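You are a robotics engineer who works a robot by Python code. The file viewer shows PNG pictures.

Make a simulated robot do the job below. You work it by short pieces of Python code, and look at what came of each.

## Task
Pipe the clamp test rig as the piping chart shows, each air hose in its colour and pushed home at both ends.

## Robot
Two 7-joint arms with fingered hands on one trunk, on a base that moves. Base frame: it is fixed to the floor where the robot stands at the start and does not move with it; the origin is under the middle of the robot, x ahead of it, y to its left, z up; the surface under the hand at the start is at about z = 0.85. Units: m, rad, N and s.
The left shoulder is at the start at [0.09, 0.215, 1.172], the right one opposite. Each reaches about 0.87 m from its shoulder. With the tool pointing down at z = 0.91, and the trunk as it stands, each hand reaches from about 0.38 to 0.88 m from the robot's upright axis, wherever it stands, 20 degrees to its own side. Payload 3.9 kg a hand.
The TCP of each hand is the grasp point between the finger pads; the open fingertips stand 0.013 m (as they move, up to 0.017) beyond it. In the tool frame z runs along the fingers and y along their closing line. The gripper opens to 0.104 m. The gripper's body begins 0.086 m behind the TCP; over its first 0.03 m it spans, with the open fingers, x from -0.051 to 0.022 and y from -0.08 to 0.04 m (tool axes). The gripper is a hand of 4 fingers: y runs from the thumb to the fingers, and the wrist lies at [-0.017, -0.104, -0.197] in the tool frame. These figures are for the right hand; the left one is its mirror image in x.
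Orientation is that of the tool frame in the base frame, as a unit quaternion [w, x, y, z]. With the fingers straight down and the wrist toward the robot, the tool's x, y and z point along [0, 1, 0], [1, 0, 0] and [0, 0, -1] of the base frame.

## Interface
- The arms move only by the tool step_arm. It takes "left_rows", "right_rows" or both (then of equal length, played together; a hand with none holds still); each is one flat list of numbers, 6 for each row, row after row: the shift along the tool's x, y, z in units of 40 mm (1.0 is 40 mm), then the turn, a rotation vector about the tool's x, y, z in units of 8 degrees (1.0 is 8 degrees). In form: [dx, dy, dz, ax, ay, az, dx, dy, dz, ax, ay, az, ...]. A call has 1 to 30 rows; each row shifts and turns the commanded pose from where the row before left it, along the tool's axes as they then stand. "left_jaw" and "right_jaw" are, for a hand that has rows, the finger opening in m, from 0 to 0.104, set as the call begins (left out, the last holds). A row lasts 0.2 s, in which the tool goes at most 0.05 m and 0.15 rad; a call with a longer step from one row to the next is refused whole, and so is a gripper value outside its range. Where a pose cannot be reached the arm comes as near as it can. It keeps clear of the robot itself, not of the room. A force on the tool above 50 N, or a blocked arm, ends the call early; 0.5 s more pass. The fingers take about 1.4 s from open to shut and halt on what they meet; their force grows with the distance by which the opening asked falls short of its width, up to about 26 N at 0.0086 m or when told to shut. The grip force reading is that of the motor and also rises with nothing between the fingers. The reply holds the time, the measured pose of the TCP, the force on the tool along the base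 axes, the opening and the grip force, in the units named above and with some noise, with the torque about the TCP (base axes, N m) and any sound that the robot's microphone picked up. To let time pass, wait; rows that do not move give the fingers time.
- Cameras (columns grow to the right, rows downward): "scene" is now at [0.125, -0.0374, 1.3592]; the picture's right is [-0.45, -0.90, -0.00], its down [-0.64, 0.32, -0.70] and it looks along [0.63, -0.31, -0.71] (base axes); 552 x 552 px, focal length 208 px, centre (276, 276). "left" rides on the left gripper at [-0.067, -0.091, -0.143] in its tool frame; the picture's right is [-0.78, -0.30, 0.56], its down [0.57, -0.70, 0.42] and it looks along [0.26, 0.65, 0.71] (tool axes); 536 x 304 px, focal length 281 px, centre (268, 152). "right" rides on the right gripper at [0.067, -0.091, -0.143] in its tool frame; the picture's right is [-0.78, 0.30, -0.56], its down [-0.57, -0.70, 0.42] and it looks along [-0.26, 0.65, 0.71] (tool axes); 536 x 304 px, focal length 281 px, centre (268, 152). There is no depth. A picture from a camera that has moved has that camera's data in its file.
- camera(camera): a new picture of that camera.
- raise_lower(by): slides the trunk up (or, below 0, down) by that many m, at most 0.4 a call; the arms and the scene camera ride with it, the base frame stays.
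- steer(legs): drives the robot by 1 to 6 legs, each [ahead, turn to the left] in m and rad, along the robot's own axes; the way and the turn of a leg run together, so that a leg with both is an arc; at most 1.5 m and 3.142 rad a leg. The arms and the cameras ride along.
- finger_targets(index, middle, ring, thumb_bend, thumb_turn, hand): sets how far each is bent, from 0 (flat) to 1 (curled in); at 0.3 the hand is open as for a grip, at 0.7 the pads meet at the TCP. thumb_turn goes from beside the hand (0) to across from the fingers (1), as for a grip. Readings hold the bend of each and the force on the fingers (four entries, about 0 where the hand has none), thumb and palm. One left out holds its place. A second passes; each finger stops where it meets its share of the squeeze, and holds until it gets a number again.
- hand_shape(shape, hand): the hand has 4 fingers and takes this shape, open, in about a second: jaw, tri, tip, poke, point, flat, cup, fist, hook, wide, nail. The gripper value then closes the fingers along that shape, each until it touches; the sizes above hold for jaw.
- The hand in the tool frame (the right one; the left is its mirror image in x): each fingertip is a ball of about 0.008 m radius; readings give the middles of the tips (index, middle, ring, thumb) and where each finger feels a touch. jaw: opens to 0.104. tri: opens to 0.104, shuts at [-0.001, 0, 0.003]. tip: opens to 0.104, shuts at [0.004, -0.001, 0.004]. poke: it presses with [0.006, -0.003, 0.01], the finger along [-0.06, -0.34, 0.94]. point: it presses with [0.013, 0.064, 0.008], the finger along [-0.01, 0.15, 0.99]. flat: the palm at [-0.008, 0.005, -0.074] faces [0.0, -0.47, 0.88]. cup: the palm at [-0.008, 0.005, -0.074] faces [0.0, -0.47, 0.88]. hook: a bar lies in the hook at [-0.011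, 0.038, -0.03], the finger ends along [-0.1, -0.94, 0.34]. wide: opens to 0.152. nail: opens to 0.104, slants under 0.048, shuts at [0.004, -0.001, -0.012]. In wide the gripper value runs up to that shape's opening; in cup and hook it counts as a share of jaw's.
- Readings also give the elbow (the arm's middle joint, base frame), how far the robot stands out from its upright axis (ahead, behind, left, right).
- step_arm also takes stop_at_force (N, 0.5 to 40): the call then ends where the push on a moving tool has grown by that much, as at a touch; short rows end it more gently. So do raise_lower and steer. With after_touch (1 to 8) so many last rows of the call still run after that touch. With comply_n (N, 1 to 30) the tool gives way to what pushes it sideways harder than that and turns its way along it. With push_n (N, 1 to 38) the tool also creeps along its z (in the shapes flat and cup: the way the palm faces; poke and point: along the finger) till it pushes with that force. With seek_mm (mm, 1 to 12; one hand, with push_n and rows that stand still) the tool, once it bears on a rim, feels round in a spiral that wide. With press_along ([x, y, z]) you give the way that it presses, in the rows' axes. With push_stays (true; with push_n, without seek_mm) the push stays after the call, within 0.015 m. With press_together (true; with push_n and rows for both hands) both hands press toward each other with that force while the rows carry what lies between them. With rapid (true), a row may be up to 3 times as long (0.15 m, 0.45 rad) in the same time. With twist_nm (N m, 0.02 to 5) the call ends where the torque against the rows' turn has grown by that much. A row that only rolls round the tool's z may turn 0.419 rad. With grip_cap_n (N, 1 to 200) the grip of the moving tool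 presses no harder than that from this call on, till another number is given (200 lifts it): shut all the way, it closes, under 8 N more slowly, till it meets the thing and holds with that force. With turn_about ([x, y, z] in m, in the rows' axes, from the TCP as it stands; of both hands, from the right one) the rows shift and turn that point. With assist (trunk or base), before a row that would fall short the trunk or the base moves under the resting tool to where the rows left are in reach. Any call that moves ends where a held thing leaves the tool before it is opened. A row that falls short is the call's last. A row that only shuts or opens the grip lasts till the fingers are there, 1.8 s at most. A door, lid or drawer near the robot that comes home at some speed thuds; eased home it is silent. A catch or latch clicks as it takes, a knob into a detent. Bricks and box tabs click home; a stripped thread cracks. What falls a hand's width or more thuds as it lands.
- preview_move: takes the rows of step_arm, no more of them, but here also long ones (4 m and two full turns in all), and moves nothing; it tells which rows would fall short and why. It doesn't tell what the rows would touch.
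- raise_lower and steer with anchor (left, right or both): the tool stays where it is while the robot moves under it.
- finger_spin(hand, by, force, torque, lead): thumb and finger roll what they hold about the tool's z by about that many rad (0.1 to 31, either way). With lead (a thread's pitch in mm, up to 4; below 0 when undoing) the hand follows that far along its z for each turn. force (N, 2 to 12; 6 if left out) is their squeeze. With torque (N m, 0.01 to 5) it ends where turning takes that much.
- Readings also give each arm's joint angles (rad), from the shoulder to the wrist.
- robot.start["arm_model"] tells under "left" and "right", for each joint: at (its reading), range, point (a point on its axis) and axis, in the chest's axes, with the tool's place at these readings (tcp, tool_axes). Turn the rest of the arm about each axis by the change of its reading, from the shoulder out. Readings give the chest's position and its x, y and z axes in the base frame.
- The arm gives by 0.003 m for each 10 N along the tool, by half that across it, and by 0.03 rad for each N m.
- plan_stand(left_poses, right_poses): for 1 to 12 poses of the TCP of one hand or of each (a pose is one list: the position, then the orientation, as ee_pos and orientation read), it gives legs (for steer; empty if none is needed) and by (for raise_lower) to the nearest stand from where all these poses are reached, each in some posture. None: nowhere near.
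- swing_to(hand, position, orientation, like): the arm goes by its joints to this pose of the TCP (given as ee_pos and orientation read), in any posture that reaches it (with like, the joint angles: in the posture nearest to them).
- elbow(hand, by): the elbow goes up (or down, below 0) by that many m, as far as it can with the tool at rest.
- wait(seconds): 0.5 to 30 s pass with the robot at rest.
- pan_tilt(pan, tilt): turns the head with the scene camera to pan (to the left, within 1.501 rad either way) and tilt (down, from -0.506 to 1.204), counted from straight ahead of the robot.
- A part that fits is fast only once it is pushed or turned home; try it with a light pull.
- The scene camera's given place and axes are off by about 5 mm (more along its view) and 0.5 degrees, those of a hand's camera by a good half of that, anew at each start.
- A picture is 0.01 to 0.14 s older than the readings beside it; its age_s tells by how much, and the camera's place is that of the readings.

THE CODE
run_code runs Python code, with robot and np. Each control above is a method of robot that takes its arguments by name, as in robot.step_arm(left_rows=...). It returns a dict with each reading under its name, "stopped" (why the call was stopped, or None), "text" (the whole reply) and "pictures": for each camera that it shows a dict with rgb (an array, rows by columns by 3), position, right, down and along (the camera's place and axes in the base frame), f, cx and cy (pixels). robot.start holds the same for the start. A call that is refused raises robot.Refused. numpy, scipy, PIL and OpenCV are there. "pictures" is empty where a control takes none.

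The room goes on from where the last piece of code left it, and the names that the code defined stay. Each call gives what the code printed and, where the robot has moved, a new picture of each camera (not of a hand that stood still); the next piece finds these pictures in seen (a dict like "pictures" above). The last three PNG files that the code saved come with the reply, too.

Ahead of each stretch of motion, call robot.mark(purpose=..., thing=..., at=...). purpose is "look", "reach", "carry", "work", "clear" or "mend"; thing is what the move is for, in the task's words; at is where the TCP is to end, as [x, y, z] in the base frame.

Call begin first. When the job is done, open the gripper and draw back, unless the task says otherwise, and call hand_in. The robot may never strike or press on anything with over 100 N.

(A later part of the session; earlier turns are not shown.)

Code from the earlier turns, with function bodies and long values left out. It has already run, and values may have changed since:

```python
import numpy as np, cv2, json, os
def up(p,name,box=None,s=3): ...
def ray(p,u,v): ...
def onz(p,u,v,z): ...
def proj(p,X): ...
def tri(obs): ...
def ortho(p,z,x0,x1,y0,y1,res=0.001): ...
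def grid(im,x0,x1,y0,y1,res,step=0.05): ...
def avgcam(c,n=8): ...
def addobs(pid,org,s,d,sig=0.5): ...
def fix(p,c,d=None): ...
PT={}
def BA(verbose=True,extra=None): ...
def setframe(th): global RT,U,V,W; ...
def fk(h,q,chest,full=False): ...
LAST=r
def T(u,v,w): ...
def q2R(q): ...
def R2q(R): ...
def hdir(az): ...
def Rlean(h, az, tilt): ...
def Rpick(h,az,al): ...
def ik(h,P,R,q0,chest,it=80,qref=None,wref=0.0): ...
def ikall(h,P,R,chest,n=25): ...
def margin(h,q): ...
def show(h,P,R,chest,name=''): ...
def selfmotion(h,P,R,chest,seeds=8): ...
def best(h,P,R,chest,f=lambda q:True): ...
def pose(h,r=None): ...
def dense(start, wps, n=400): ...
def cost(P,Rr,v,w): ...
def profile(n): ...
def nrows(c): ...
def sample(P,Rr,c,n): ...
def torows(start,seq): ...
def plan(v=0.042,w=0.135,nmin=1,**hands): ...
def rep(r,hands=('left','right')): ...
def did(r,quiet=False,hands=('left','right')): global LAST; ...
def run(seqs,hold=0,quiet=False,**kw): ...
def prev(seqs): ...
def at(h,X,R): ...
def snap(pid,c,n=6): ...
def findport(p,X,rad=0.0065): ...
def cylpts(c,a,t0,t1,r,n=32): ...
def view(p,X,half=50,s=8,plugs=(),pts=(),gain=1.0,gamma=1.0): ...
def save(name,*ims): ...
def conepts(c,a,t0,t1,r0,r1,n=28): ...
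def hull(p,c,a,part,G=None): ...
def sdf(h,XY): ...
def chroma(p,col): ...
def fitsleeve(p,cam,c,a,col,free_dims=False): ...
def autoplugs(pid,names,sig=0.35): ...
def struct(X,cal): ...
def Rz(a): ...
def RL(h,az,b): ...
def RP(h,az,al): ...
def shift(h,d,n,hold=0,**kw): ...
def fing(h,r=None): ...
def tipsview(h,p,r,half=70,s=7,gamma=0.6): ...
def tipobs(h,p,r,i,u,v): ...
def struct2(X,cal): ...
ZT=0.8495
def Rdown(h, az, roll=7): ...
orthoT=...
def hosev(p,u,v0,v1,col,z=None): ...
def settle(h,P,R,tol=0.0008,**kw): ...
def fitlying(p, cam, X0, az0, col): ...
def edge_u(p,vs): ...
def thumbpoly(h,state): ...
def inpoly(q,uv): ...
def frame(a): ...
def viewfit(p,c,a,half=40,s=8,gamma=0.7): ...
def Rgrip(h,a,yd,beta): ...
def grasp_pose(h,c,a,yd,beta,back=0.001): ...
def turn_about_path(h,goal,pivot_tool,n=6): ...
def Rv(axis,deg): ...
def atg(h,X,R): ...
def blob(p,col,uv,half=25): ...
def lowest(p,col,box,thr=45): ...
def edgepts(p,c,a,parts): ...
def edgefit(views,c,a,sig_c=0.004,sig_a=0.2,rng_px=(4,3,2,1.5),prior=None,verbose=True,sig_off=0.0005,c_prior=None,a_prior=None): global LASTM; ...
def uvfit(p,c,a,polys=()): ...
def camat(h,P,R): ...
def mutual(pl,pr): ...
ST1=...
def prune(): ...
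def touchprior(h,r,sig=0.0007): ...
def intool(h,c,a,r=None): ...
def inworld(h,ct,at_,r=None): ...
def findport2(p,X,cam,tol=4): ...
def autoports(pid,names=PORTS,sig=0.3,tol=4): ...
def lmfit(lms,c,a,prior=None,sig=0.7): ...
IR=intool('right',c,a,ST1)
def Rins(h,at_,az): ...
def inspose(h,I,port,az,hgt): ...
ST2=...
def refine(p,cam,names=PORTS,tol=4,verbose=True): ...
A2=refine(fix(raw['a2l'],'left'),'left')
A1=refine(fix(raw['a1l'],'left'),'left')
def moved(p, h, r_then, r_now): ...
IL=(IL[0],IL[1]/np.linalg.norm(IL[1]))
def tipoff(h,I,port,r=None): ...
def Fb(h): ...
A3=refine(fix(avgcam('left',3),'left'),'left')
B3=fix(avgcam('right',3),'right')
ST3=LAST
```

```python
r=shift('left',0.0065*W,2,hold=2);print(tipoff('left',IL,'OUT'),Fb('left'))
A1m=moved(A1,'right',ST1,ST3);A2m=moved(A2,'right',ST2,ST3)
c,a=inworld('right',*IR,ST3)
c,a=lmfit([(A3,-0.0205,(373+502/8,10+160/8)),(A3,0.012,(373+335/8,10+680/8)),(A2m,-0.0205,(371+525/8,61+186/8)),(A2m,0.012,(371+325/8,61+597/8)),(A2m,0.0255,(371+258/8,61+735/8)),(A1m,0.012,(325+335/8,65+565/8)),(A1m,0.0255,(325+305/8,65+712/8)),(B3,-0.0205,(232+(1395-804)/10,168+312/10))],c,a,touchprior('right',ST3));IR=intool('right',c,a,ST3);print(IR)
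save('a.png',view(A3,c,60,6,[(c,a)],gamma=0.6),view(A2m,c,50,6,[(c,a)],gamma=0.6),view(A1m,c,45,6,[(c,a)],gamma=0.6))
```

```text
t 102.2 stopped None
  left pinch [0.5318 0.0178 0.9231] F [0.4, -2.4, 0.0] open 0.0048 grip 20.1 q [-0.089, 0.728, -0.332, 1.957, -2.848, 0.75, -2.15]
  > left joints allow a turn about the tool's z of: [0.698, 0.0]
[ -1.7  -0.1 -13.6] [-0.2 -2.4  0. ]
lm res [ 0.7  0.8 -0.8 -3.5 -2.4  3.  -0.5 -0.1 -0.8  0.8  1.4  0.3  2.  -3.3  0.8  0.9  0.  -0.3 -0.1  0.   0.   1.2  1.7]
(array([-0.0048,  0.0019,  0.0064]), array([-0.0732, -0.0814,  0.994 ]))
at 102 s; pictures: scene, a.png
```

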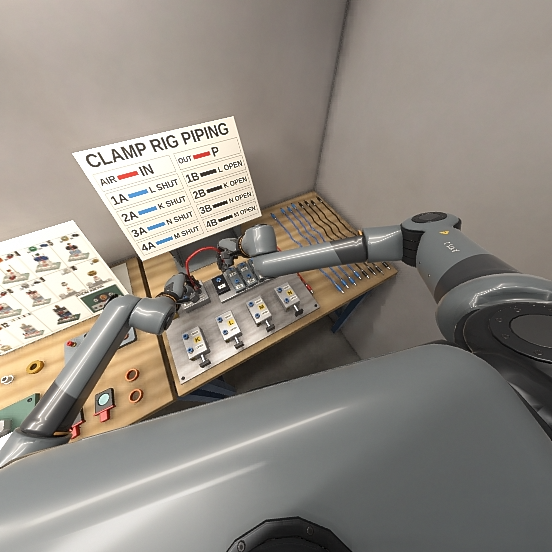

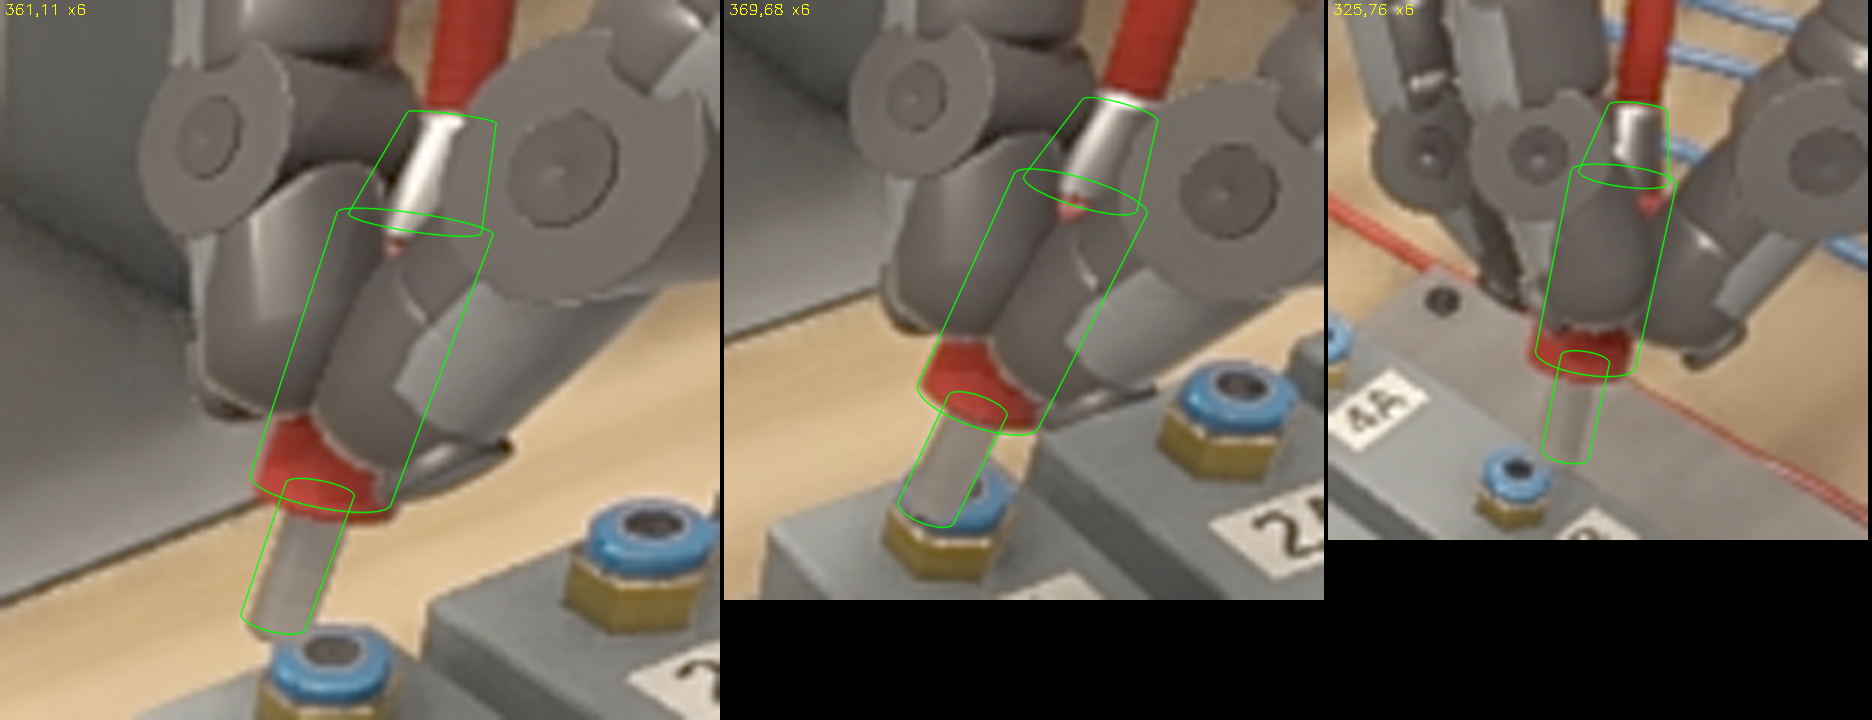

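```python
r=did(robot.wait(seconds=0.5),hands=('left',));print(tipoff('left',IL,'OUT'),Fb('left'),r['chest position']);fing('left')
```

```text
t 102.7 stopped None
  left pinch [0.5318 0.0178 0.9231] F [0.0, -3.4, -0.7] open 0.0047 grip 20.1 q [-0.089, 0.728, -0.332, 1.957, -2.848, 0.75, -2.15]
[ -1.7  -0.1 -13.6] [-0.9 -3.3 -0.7] [0.0001, -0.0005, 1.3497]
   left_bend [0.71, 0.67, 1.0, 0.69, 1.0]
   left_finger forces [5.8, 15.9, 0.0, 0.0, 17.6, 0.1]
   left_fingertips [[-0.0064, 0.0073, 0.0035], [0.0113, 0.0123, 0.0039], [0.0304, -0.0048, -0.065], [-0.0002, -0.0073, 0.0018]]
   left_touch [[-0.0053, 0.0079, -0.0002], [0.008, 0.0088, 0.0061], None, [0.0021, -0.0028, 0.0034]]
   left_wrist_torque [0.02, -0.05, -0.01]
at 103 s; pictures: scene
```

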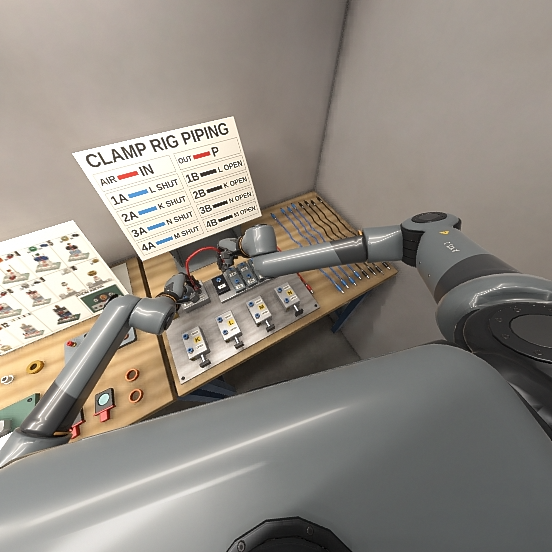

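```python
r=shift('left',0.006*W-0.001*V,4,stop_at_force=5);print(tipoff('left',IL,'OUT'),Fb('left'),r['chest position'])
```

```text
t 104.2 stopped stopped in row 4 (left hand): the force on the tool changed by as much as was asked; the commanded pose now lies on the row's line, as far along as the tool got
  left pinch [0.5317 0.018  0.9236] F [-0.5, -2.5, -0.1] open 0.0043 grip 19.9 q [-0.087, 0.73, -0.333, 1.96, -2.85, 0.754, -2.147]
  > left joints allow a turn about the tool's z of: [2.618, 0.0]
  > stopped in row 4 (left hand): the force on the tool changed by as much as was asked; the commanded pose now lies on the row's line, as far along as the tool got
[ -1.8   0.  -13.1] [-1.1 -2.3 -0.1] [0.0004, -0.0003, 1.3498]
at 104 s; pictures: scene
```

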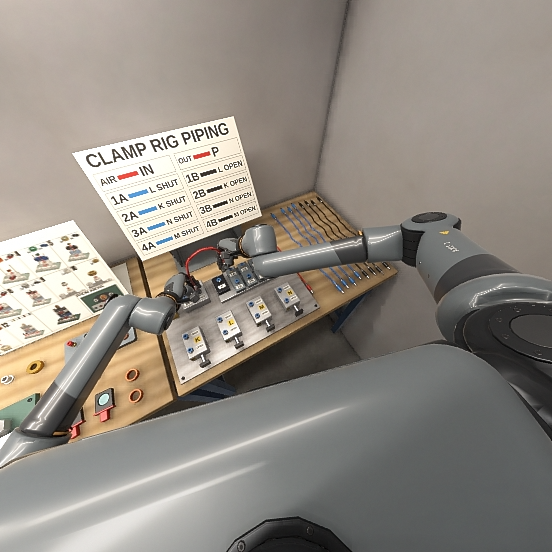

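```python
robot.mark(purpose="clear",thing="red air hose",at=[float(x) for x in T(0.535,0.08,0.965)])
did(robot.step_arm(left_rows=[0.]*6*2,left_jaw=0.024),True)
p,R=pose('left')
robot.mark(purpose="carry",thing="red air hose",at=[float(x) for x in inspose('right',IR,'P',103,0)[0]])
pl=atg('left',T(0.535,0.085,0.965),Rlean('left',-92,35));pr=inspose('right',IR,'P',103,0.008);mutual(pl,pr)
sq=plan(left=[(p+0.02*W+0.025*V,R),pl],right=[(pr[0]+0.02*W,pr[1]),pr],v=0.025)
if 'every row' in prev(sq)['text']:
    run(sq,grip_cap_n=12);fing('right');print(tipoff('right',IR,'P'))
    A4=refine(fix(avgcam('left',3),'left'),'left');B4=refine(fix(avgcam('right',3),'right'),'right');ST4=LAST
    save('a.png',view(A4,PT['P']+0.025*W,50,8,[inworld('right',*IR)],[PT['P']],gamma=0.6),view(B4,pose('right')[0],50,8,[inworld('right',*IR)],[PT['P']],gamma=0.6))
```

```text
left cam sees [414. 181.] dist 0.271 from (tool of other) [ 0.72 -0.15 -0.68]
right cam sees [119.  78.] dist 0.193 from (tool of other) [-0.78 -0.54 -0.31]
cam gap 0.135
6 rows: every row is in reach
left fingertips at the last pose, as now bent (base frame): [[0.516, 0.218, 0.972], [0.512, 0.234, 0.961], [0.475, 0.276, 0.998], [0.474, 0.217, 0.968]]
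right fingertips at the last pose, as now bent (base frame): [[0.531, 0.102, 0.947], [0.55, 0.091, 0.944], [0.543, 0.06, 1.01], [0.525, 0.092, 0.946]]
t 107.6 stopped None
  left pinch [0.5356 0.0816 0.9686] F [-0.6, -1.0, -0.8] open 0.0241 grip 0.1 q [-0.122, 1.108, -0.3, 1.869, -2.075, 0.483, -2.379]
  right pinch [ 0.5397 -0.0436  0.9442] F [-0.3, 0.5, 0.2] open 0.0019 grip 11.9 q [1.044, 0.56, -1.59, 1.696, 0.312, -0.827, 1.421]
  > left joints allow a turn about the tool's z of: [0.0, -6.109]
  > right joints allow a turn about the tool's z of: [2.094, -2.094]
  err left [-0.3  0.7 -0.2] mm 0.2 deg
  err right [-1.1 -0.1 -1.5] mm 0.47 deg
   right_bend [0.72, 0.67, 1.0, 0.68, 1.0]
   right_finger forces [0.0, 10.1, 0.1, 0.0, 11.9, 0.1]
   right_fingertips [[0.0065, 0.0004, 0.0022], [-0.0111, 0.0109, 0.0053], [-0.0304, -0.0044, -0.0633], [0.0004, -0.0095, 0.002]]
   right_touch [None, [-0.0091, 0.0073, 0.0046], None, [-0.0008, -0.0041, 0.0024]]
   right_wrist_torque [0.02, 0.0, -0.03]
[-1.2  0.2  6.5]
left pre {'1B': [1.5, 1.1]} post max 0.1 e [-0.4 -0.4  0.4  1.  -1.4 -0.5]
right pre {'AIR': [0.4, 0.1], 'IN': [0.5, -1.1], '2A': [-0.9, -0.8]} post max 0.7 e [ 0.2  0.2 -0.7 -0.4  0.1 -0.6]
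at 108 s; pictures: scene, right, left, a.png
```

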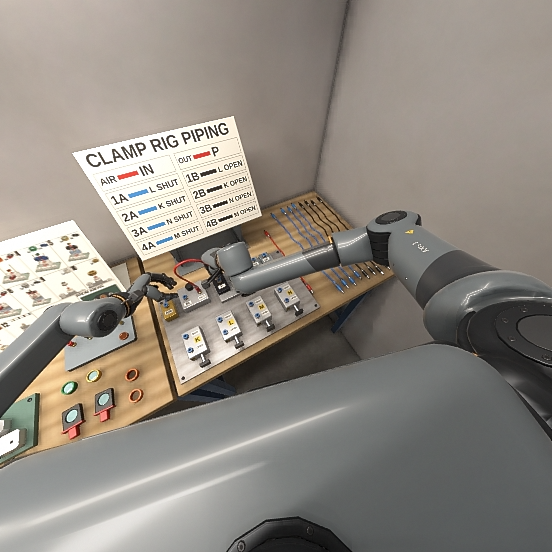

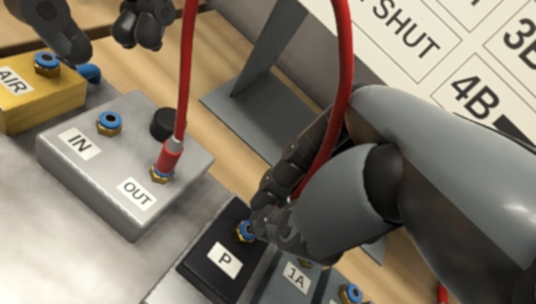

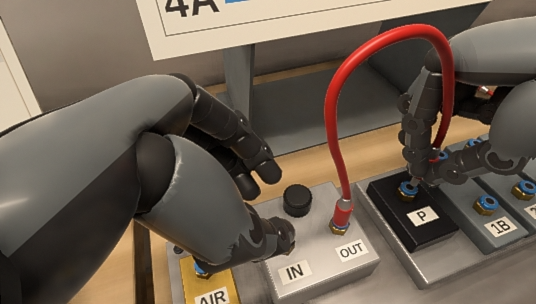

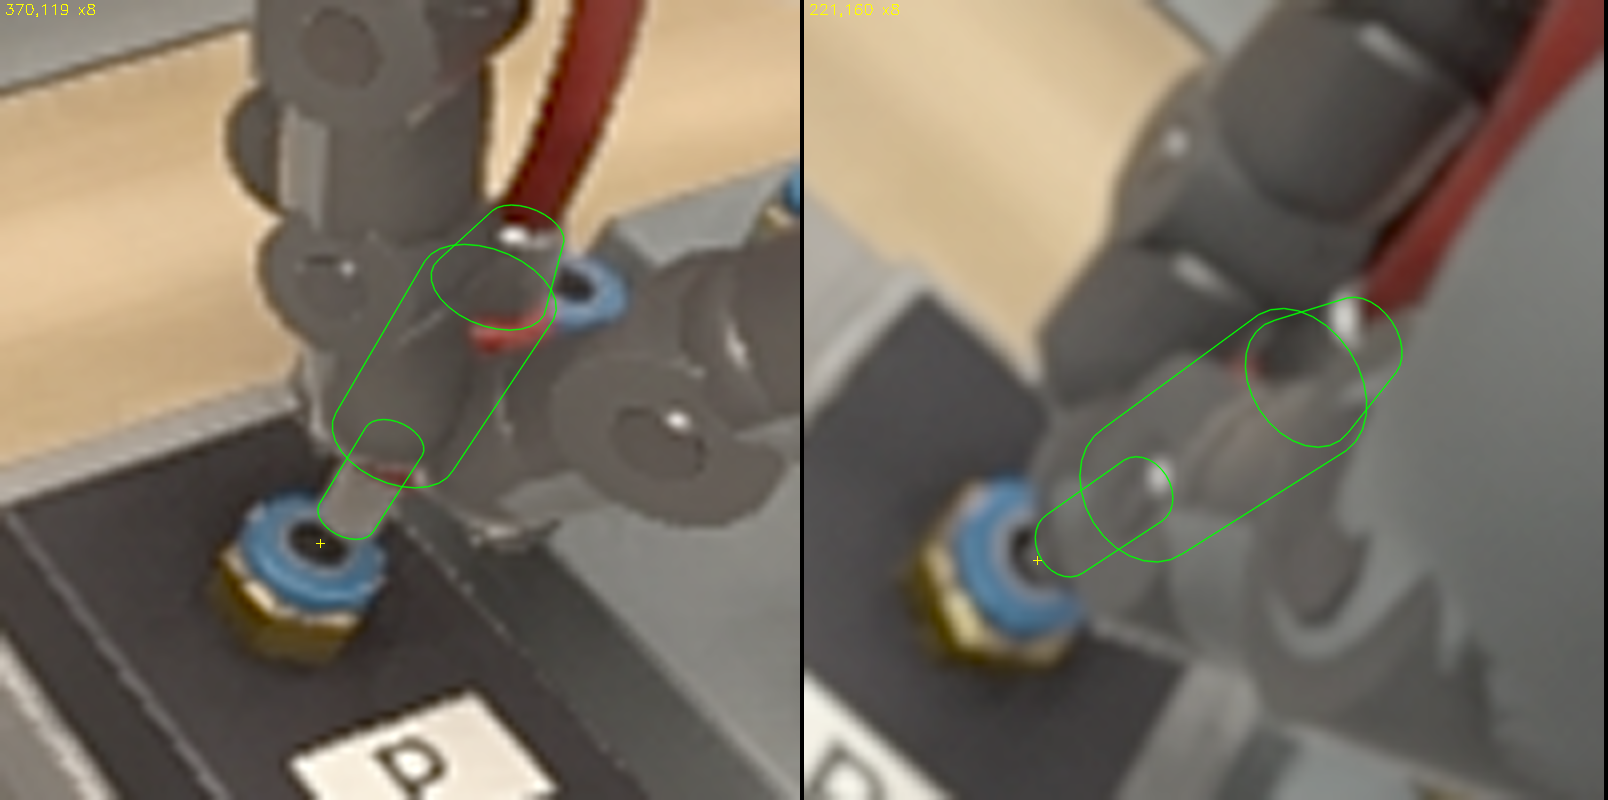

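```python
robot.mark(purpose="work",thing="red air hose into port P",at=[float(x) for x in inspose('right',IR,'P',103,-0.012)[0]])
o=tipoff('right',IR,'P')*1e-3
r=shift('right',-o[0]*U-o[1]*V-(o[2]-0.002)*W,1);print(tipoff('right',IR,'P'))
p,R=pose('right')
r=did(robot.step_arm(right_rows=[0.]*6*3,push_n=9,seek_mm=3,press_along=[float(x) for x in R.T@-W]),hands=('right',));print(tipoff('right',IR,'P'),Fb('right'));fing('right')
A4=fix(avgcam('left',2),'left');save('a.png',view(A4,PT['P']+0.02*W,50,8,[inworld('right',*IR)],[PT['P']],gamma=0.6))
```

```text
t 108.2 stopped None
  right pinch [ 0.5419 -0.0431  0.9417] F [-0.5, -0.1, 0.2] open 0.0019 grip 12.2 q [1.051, 0.553, -1.607, 1.676, 0.307, -0.808, 1.436]
  > right joints allow a turn about the tool's z of: [2.094, -2.094]
[1.  0.6 4. ]
t 125.5 stopped None
  right pinch [ 0.5405 -0.0414  0.928 ] F [-1.1, -1.6, 7.3] open 0.0019 grip 11.7 q [0.993, 0.511, -1.581, 1.634, 0.241, -0.84, 1.405]
  > right joints allow a turn about the tool's z of: [1.745, -2.094]
  > the right tool went since the first touch: [-0.0012, 0.0015, -0.006]
[ 0.3  1.3 -9.3] [-1.5 -1.3  7.3]
   right_bend [0.72, 0.67, 1.0, 0.68, 1.0]
   right_finger forces [0.0, 11.2, 0.0, 0.1, 14.6, 0.0]
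   right_fingertips [[0.0065, 0.0004, 0.0022], [-0.0111, 0.0109, 0.0053], [-0.0304, -0.0044, -0.0633], [-0.0003, -0.0095, 0.002]]
   right_touch [None, [-0.0085, 0.0071, 0.0032], None, [-0.0015, -0.0036, 0.0026]]
   right_wrist_torque [0.02, 0.02, -0.05]
at 126 s; pictures: scene, right, a.png
```

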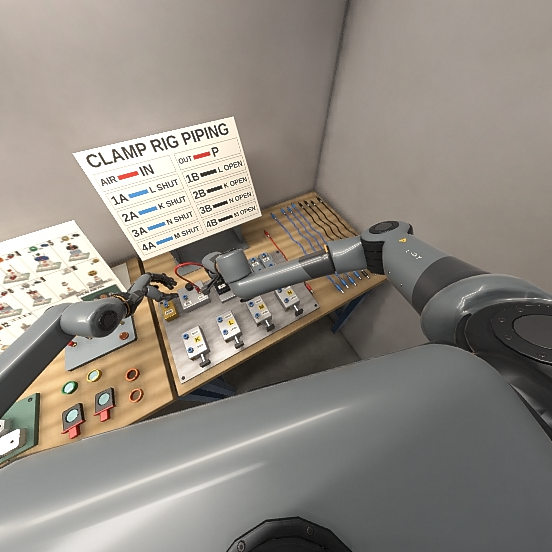

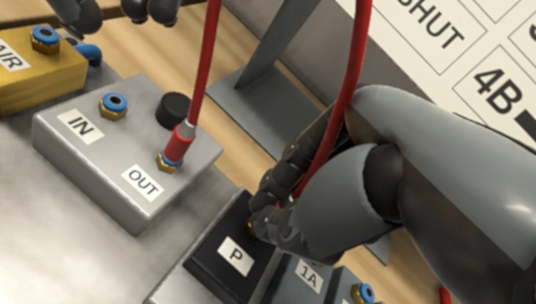

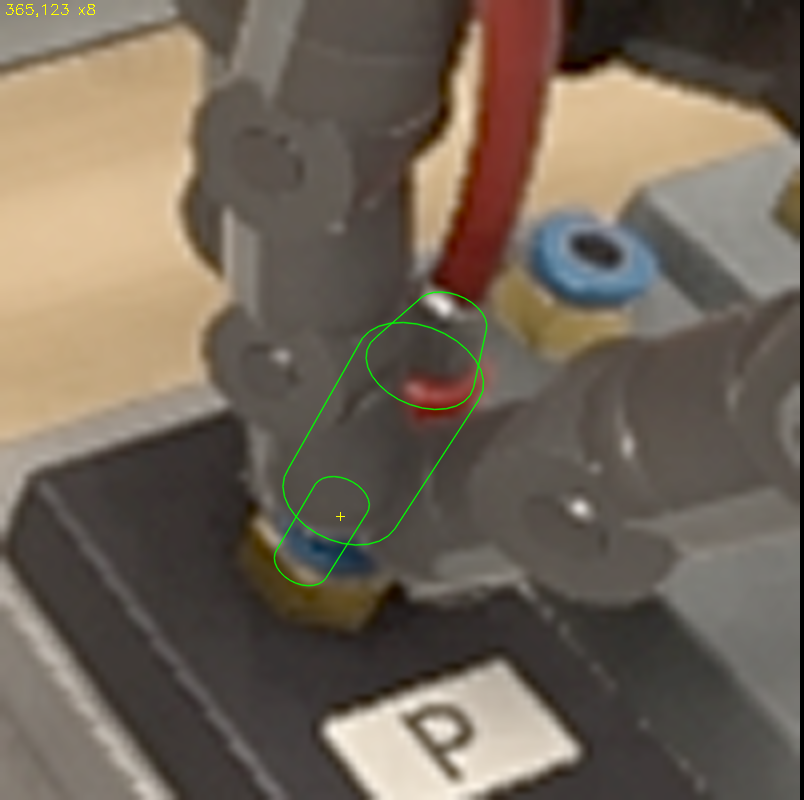

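```python
p,R=pose('right');d=R.T@(-0.0007*U-0.001*V)/0.04
r=did(robot.step_arm(right_rows=[float(x) for x in d]+[0.]*3+[0.]*6*4,push_n=20,grip_cap_n=20,right_jaw=0.0,press_along=[float(x) for x in R.T@-W]),hands=('right',));print(tipoff('right',IR,'P'),Fb('right'));fing('right')
A4=fix(avgcam('left',2),'left');save('a.png',view(A4,PT['P']+0.02*W,50,8,[inworld('right',*IR)],[PT['P']],gamma=0.6))
```

```text
t 127.0 stopped None
  right pinch [ 0.5411 -0.0422  0.9216] F [-1.5, -2.8, 13.4] open 0.0016 grip 19.7 q [0.979, 0.504, -1.581, 1.616, 0.218, -0.829, 1.408]
  > right joints allow a turn about the tool's z of: [1.745, -1.92]
  > heard: snap
[  1.2   0.6 -15.7] [-2.2 -2.3 13.4]
   right_bend [0.72, 0.67, 1.0, 0.68, 1.0]
   right_finger forces [0.0, 17.4, 0.0, 0.1, 25.3, 0.0]
   right_fingertips [[0.0069, -0.0007, 0.002], [-0.011, 0.0106, 0.0044], [-0.0304, -0.0044, -0.0633], [0.0011, -0.0074, 0.0019]]
   right_touch [None, [-0.0095, 0.0073, 0.0043], None, [-0.0009, -0.0046, 0.0025]]
   right_wrist_torque [-0.04, 0.0, 0.0]
at 127 s; pictures: scene, right, a.png
```

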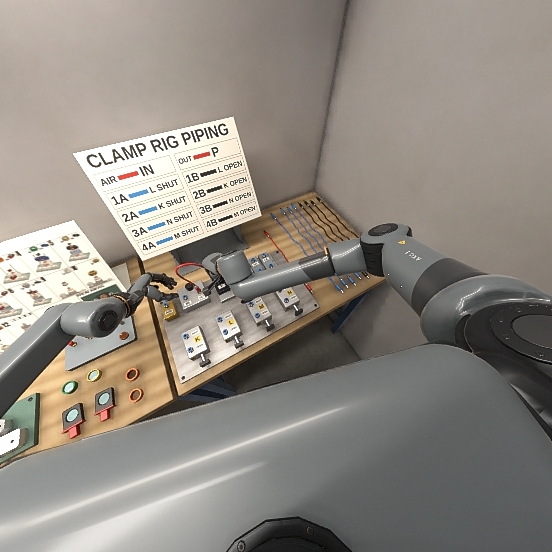

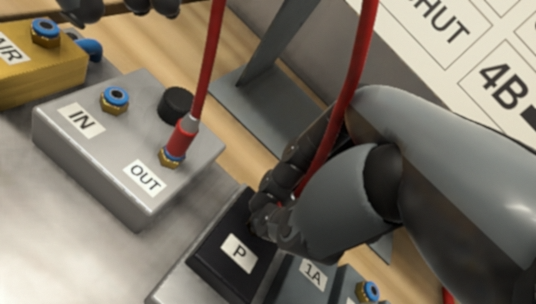

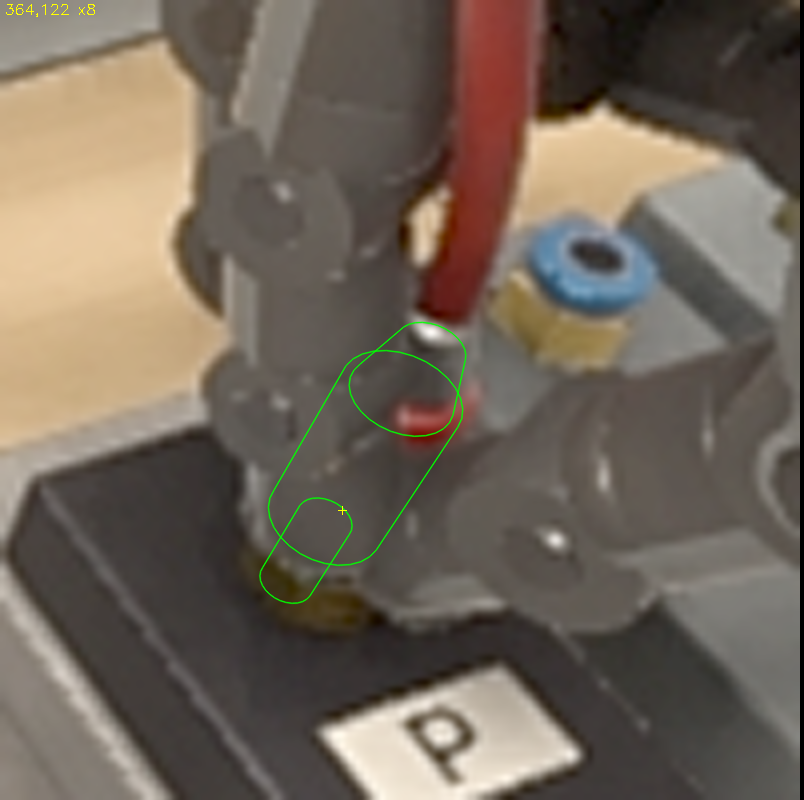

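```python
def tug(h,I,port):
    f=LAST[h+'_force'][2];z0=pose(h)[0][2]
    r=shift(h,0.024*W,8,stop_at_force=float(np.clip(f+3.5,4,30)));dz=pose(h)[0][2]-z0
    print('tug: rose %.1f mm'%(dz*1e3),'stopped' if r['stopped'] else 'NOT STOPPED',tipoff(h,I,port));return bool(r['stopped']) and dz<0.005
ok=tug('right',IR,'P')
if ok:
    robot.mark(purpose="clear",thing="red air hose",at=[float(x) for x in T(0.52,-0.13,0.98)])
    did(robot.step_arm(right_rows=[0.]*6*2,right_jaw=0.028),True)
    p,R=pose('right')
    Rn=Rdown('right',-70,0)
    sq=plan(right=[(p+0.015*W-0.018*V,R),(p+0.05*W-0.07*V-0.01*U,R),(T(0.43,-0.35,0.97),Rdown('right',-90,0))])
    if 'every row' in prev(sq)['text']:
        robot.mark(purpose="reach",thing="red air hose",at=[float(x) for x in T(0.383,-0.34,0.864)])
        run(sq)
        Q=snap('q','right',3);Ql=snap('ql','left',2);Qs=snap('qs','scene',3)
        b=(0.30,0.75,-0.46,-0.27)
        save('a.png',orthoT(Q,ZT+0.004,*b),orthoT(Qs,ZT+0.005,*b),view(Ql,(PT['P']+PT['OUT'])/2+0.05*W,110,4))
```

```text
t 129.7 stopped None
  right pinch [ 0.5396 -0.0414  0.9369] F [1.0, -0.1, 0.8] open 0.0006 grip 20.5 q [0.993, 0.531, -1.562, 1.676, 0.255, -0.86, 1.391]
  > right joints allow a turn about the tool's z of: [1.92, -2.094]
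  > heard: pop
tug: rose 15.3 mm NOT STOPPED [-0.6  1.6 -0.4]
at 130 s; pictures: scene, right
```

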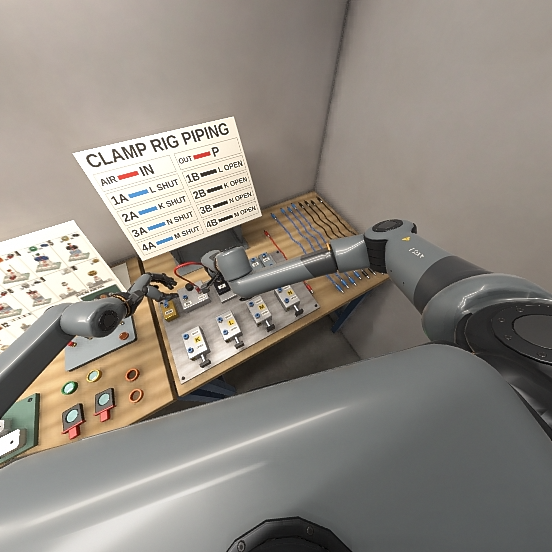

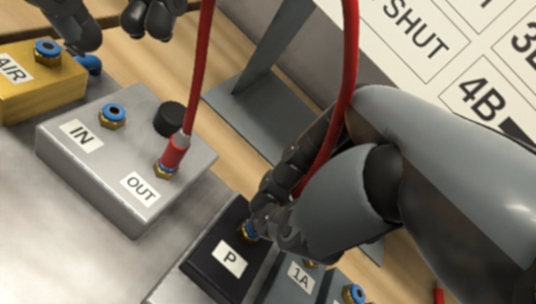

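```python
fing('right')
A4=refine(fix(avgcam('left',3),'left'),'left');B4=fix(avgcam('right',3),'right')
save('a.png',view(A4,PT['P']+0.02*W,50,8,[inworld('right',*IR)],[PT['P']],gamma=0.6),view(B4,pose('right')[0],50,8,[inworld('right',*IR)],[PT['P']],gamma=0.6))
```

```text
right_bend [0.72, 0.66, 1.0, 0.68, 1.0]
   right_finger forces [0.0, 13.5, 0.0, 0.1, 19.1, 0.1]
   right_fingertips [[0.0069, -0.0007, 0.002], [-0.0109, 0.0119, 0.005], [-0.0304, -0.0044, -0.0633], [-0.0004, -0.0098, 0.002]]
   right_touch [None, [-0.0088, 0.0072, 0.0048], None, [-0.0001, -0.0047, 0.002]]
   right_wrist_torque [0.04, -0.02, -0.01]
left pre {'1A': [1.4, -0.2], '1B': [1.9, -0.2], '2B': [2.3, -0.4]} post max 0.2 e [-0.5  0.2  0.5 -0.1 -1.9  0.7]
at 130 s; pictures: a.png
```

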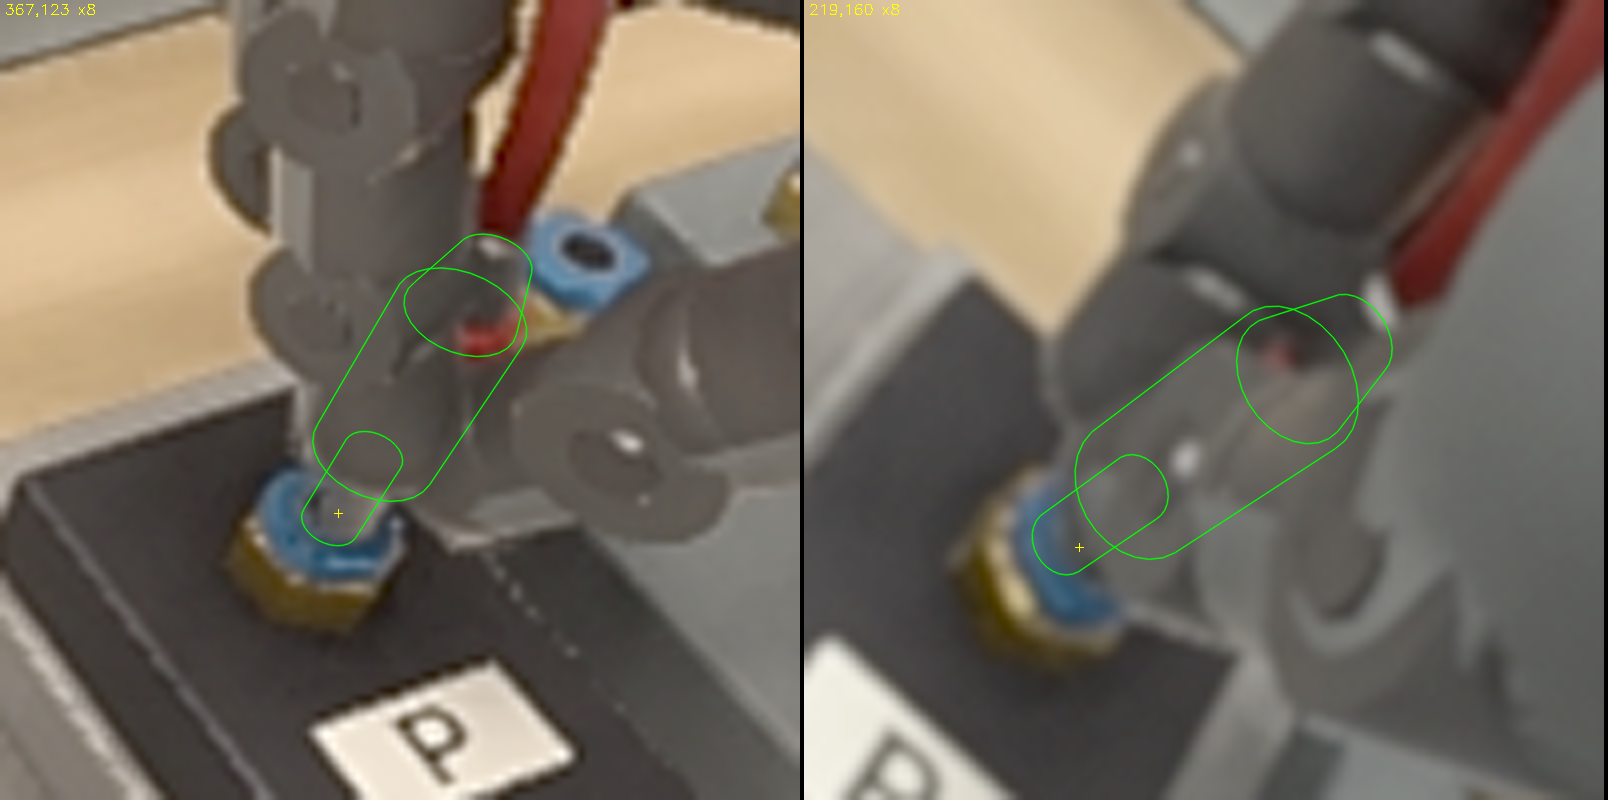

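```python
robot.mark(purpose="mend",thing="red air hose into port P",at=[float(x) for x in inspose('right',IR,'P',103,-0.014)[0]])
def press(h,I,port,n=20,lat=None,rows=5,cap=20):
    p,R=pose(h);d=R.T@(lat if lat is not None else np.zeros(3))/0.04
    r=did(robot.step_arm(**{h+'_rows':[float(x) for x in d]+[0.]*3+[0.]*6*(rows-1),h+'_jaw':0.0},push_n=n,grip_cap_n=cap,press_along=[float(x) for x in R.T@-W]),hands=(h,));print('press',tipoff(h,I,port),Fb(h))
    return 'snap' in r['text']
r=shift('right',-0.008*W-0.001*V,4,stop_at_force=6);o=tipoff('right',IR,'P');print(o,Fb('right'))
if o[2]<-4.5:
    ok=press('right',IR,'P');fing('right')
    print(did(robot.wait(seconds=0.5),True)['right_force'])
```

```text
t 131.1 stopped stopped in row 4 (right hand): the force on the tool changed by as much as was asked; the commanded pose now lies on the row's line, as far along as the tool got
  right pinch [ 0.5397 -0.0419  0.938 ] F [-0.4, -0.6, -0.2] open 0.0008 grip 20.2 q [0.99, 0.529, -1.56, 1.67, 0.253, -0.859, 1.388]
  > right joints allow a turn about the tool's z of: [1.92, -2.094]
  > stopped in row 4 (right hand): the force on the tool changed by as much as was asked; the commanded pose now lies on the row's line, as far along as the tool got
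[-0.5  1.   0.7] [-0.5 -0.5 -0.2]
at 131 s; pictures: scene
```

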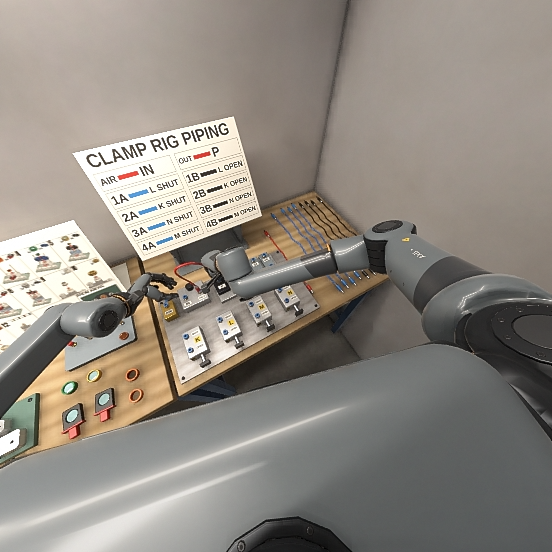

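```python
r=shift('right',0.0012*U-0.0004*V+0.0005*W,1);print(tipoff('right',IR,'P'))
r=shift('right',-0.008*W,4,stop_at_force=5);o=tipoff('right',IR,'P');print(o,Fb('right'))
if o[2]>-3:
    p,R=pose('right')
    r=did(robot.step_arm(right_rows=[0.]*6*3,push_n=18,seek_mm=2.5,press_along=[float(x) for x in R.T@-W]),hands=('right',));print(tipoff('right',IR,'P'),Fb('right'))
else: press('right',IR,'P')
fing('right')
A4=fix(avgcam('left',2),'left');save('a.png',view(A4,PT['P']+0.02*W,50,8,[inworld('right',*IR)],[PT['P']],gamma=0.6))
```

```text
t 131.6 stopped None
  right pinch [ 0.5405 -0.0426  0.9362] F [1.0, -0.5, -0.8] open 0.0008 grip 20.5 q [0.99, 0.529, -1.56, 1.669, 0.255, -0.857, 1.386]
  > right joints allow a turn about the tool's z of: [1.92, -2.094]
[ 0.3  0.3 -1.1]
t 133.2 stopped stopped in row 4 (right hand): the force on the tool changed by as much as was asked; the commanded pose now lies on the row's line, as far along as the tool got
  right pinch [ 0.5402 -0.043   0.9339] F [1.6, -0.5, 0.7] open 0.0008 grip 20.2 q [0.981, 0.524, -1.559, 1.655, 0.246, -0.848, 1.384]
  > right joints allow a turn about the tool's z of: [1.92, -2.094]
  > stopped in row 4 (right hand): the force on the tool changed by as much as was asked; the commanded pose now lies on the row's line, as far along as the tool got
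[-0.  -0.  -3.4] [ 1.4 -0.9  0.7]
t 134.5 stopped None
  right pinch [ 0.5407 -0.0418  0.9262] F [-0.3, -1.4, 16.7] open 0.0014 grip 20.0 q [0.962, 0.51, -1.559, 1.627, 0.216, -0.833, 1.389]
  > right joints allow a turn about the tool's z of: [1.745, -1.92]
press [  0.7   1.1 -11.1] [-0.7 -1.3 16.7]
   right_bend [0.72, 0.67, 1.0, 0.68, 1.0]
   right_finger forces [0.1, 17.8, 0.1, 0.0, 25.0, 0.0]
   right_fingertips [[0.0069, -0.0007, 0.002], [-0.0113, 0.0115, 0.0048], [-0.0304, -0.0044, -0.0633], [0.0011, -0.0077, 0.0016]]
   right_touch [None, [-0.0091, 0.007, 0.0042], None, [-0.0006, -0.0037, 0.0015]]
   right_wrist_torque [-0.01, -0.04, -0.03]
at 134 s; pictures: scene, right, a.png
```

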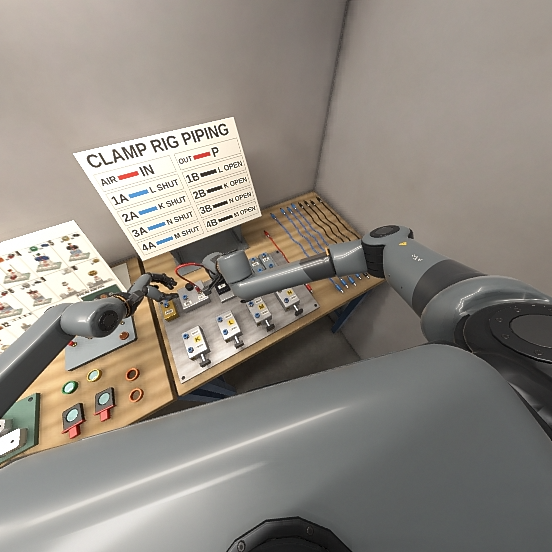

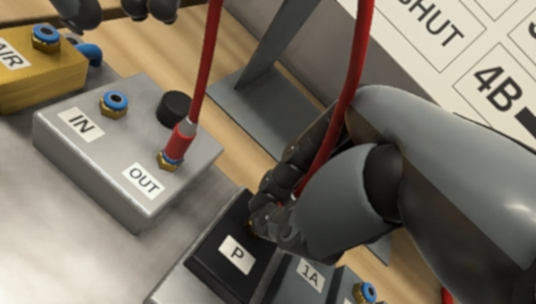

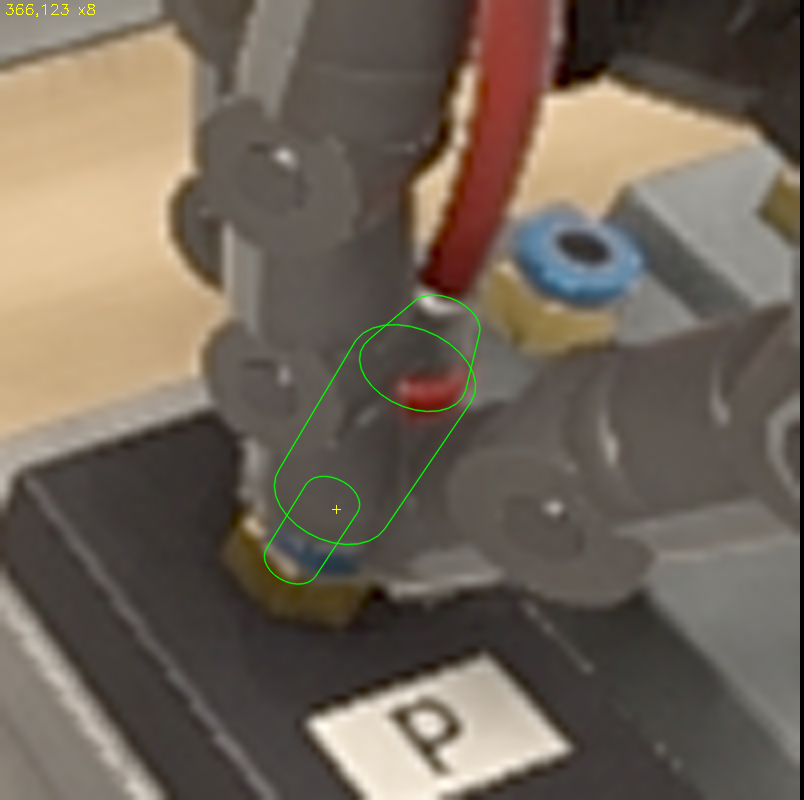

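```python
ok=press('right',IR,'P',24,lat=-0.0008*V-0.0003*U,rows=5);fing('right');print(ok)
```

```text
t 135.6 stopped None
  right pinch [ 0.5401 -0.0419  0.9203] F [-0.4, -2.0, 21.6] open 0.0014 grip 19.6 q [0.949, 0.503, -1.559, 1.609, 0.201, -0.822, 1.391]
  > right joints allow a turn about the tool's z of: [1.745, -1.92]
  > heard: snap
press [  0.3   1.  -17. ] [-0.9 -1.8 21.6]
   right_bend [0.72, 0.67, 1.0, 0.68, 1.0]
   right_finger forces [0.1, 18.9, 0.1, 0.1, 26.6, 0.0]
   right_fingertips [[0.0069, -0.0007, 0.002], [-0.0108, 0.011, 0.0037], [-0.0304, -0.0044, -0.0633], [0.0011, -0.0077, 0.0016]]
   right_touch [None, [-0.0084, 0.0065, 0.0037], None, [-0.0016, -0.0039, 0.0016]]
   right_wrist_torque [-0.03, -0.07, -0.01]
True
at 136 s; pictures: scene, right
```

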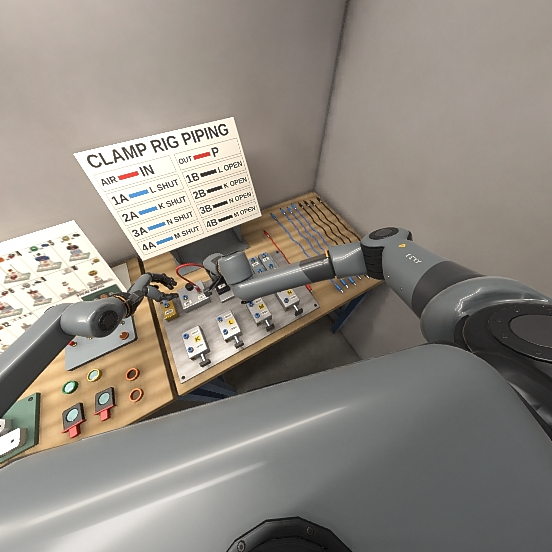

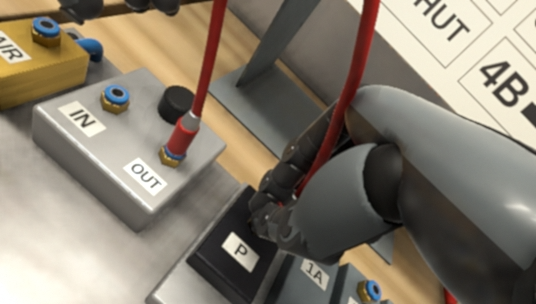

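```python
def tug(h,I,port):
    z0=pose(h)[0][2]
    r=shift(h,0.016*W,8,stop_at_force=4);dz=pose(h)[0][2]-z0
    print('tug: rose %.1f mm'%(dz*1e3),'stopped' if r['stopped'] else 'NOT STOPPED',tipoff(h,I,port),Fb(h));return 'pop' not in r['text'] and dz<0.005
ok=tug('right',IR,'P')
if ok:
    robot.mark(purpose="clear",thing="red air hose",at=[float(x) for x in T(0.52,-0.13,0.98)])
    did(robot.step_arm(right_rows=[0.]*6*2,right_jaw=0.028),hands=('right',))
    p,R=pose('right')
    sq=plan(right=[(p+0.016*W-0.016*V,R),(p+0.05*W-0.07*V-0.01*U,R),(T(0.43,-0.35,0.97),Rdown('right',-90,0))])
    if 'every row' in prev(sq)['text']:
        robot.mark(purpose="reach",thing="red air hose",at=[float(x) for x in T(0.383,-0.34,0.864)])
        run(sq)
        Q=snap('q','right',3);Ql=snap('ql','left',2);Qs=snap('qs','scene',3)
        b=(0.30,0.75,-0.46,-0.27)
        save('a.png',orthoT(Q,ZT+0.004,*b),orthoT(Qs,ZT+0.005,*b),view(Ql,(PT['P']+PT['OUT'])/2+0.05*W,110,4))
```

```text
t 136.5 stopped stopped in row 2 (right hand): the force on the tool changed by as much as was asked; the commanded pose now lies on the row's line, as far along as the tool got
  right pinch [ 0.5396 -0.0425  0.9234] F [-0.5, -1.4, 1.9] open 0.0013 grip 19.6 q [0.951, 0.508, -1.552, 1.625, 0.22, -0.834, 1.375]
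  > right joints allow a turn about the tool's z of: [1.745, -2.094]
  > stopped in row 2 (right hand): the force on the tool changed by as much as was asked; the commanded pose now lies on the row's line, as far along as the tool got
tug: rose 3.1 mm stopped [ -0.5   0.4 -13.9] [-0.8 -1.2  1.9]
t 138.5 stopped None
  right pinch [ 0.5398 -0.0441  0.9213] F [0.0, -0.4, 0.4] open 0.0298 grip 0.0 q [0.949, 0.51, -1.553, 1.627, 0.216, -0.834, 1.377]
  > right joints allow a turn about the tool's z of: [1.745, -2.094]
18 rows: every row is in reach
right fingertips at the last pose, as now bent (base frame): [[0.52, -0.243, 0.967], [0.501, -0.248, 0.967], [0.475, -0.225, 1.025], [0.5, -0.203, 0.969]]
t 142.6 stopped None
  right pinch [ 0.4346 -0.3476  0.9663] F [-0.2, 0.0, 0.3] open 0.0293 grip 0.2 q [0.63, 0.834, -1.089, 1.934, 0.508, -1.955, 2.386]
  > right joints allow a turn about the tool's z of: [0.524, -2.094]
  err right [0.6 2.5 0. ] mm 0.39 deg
at 143 s; pictures: scene, right, a.png
```

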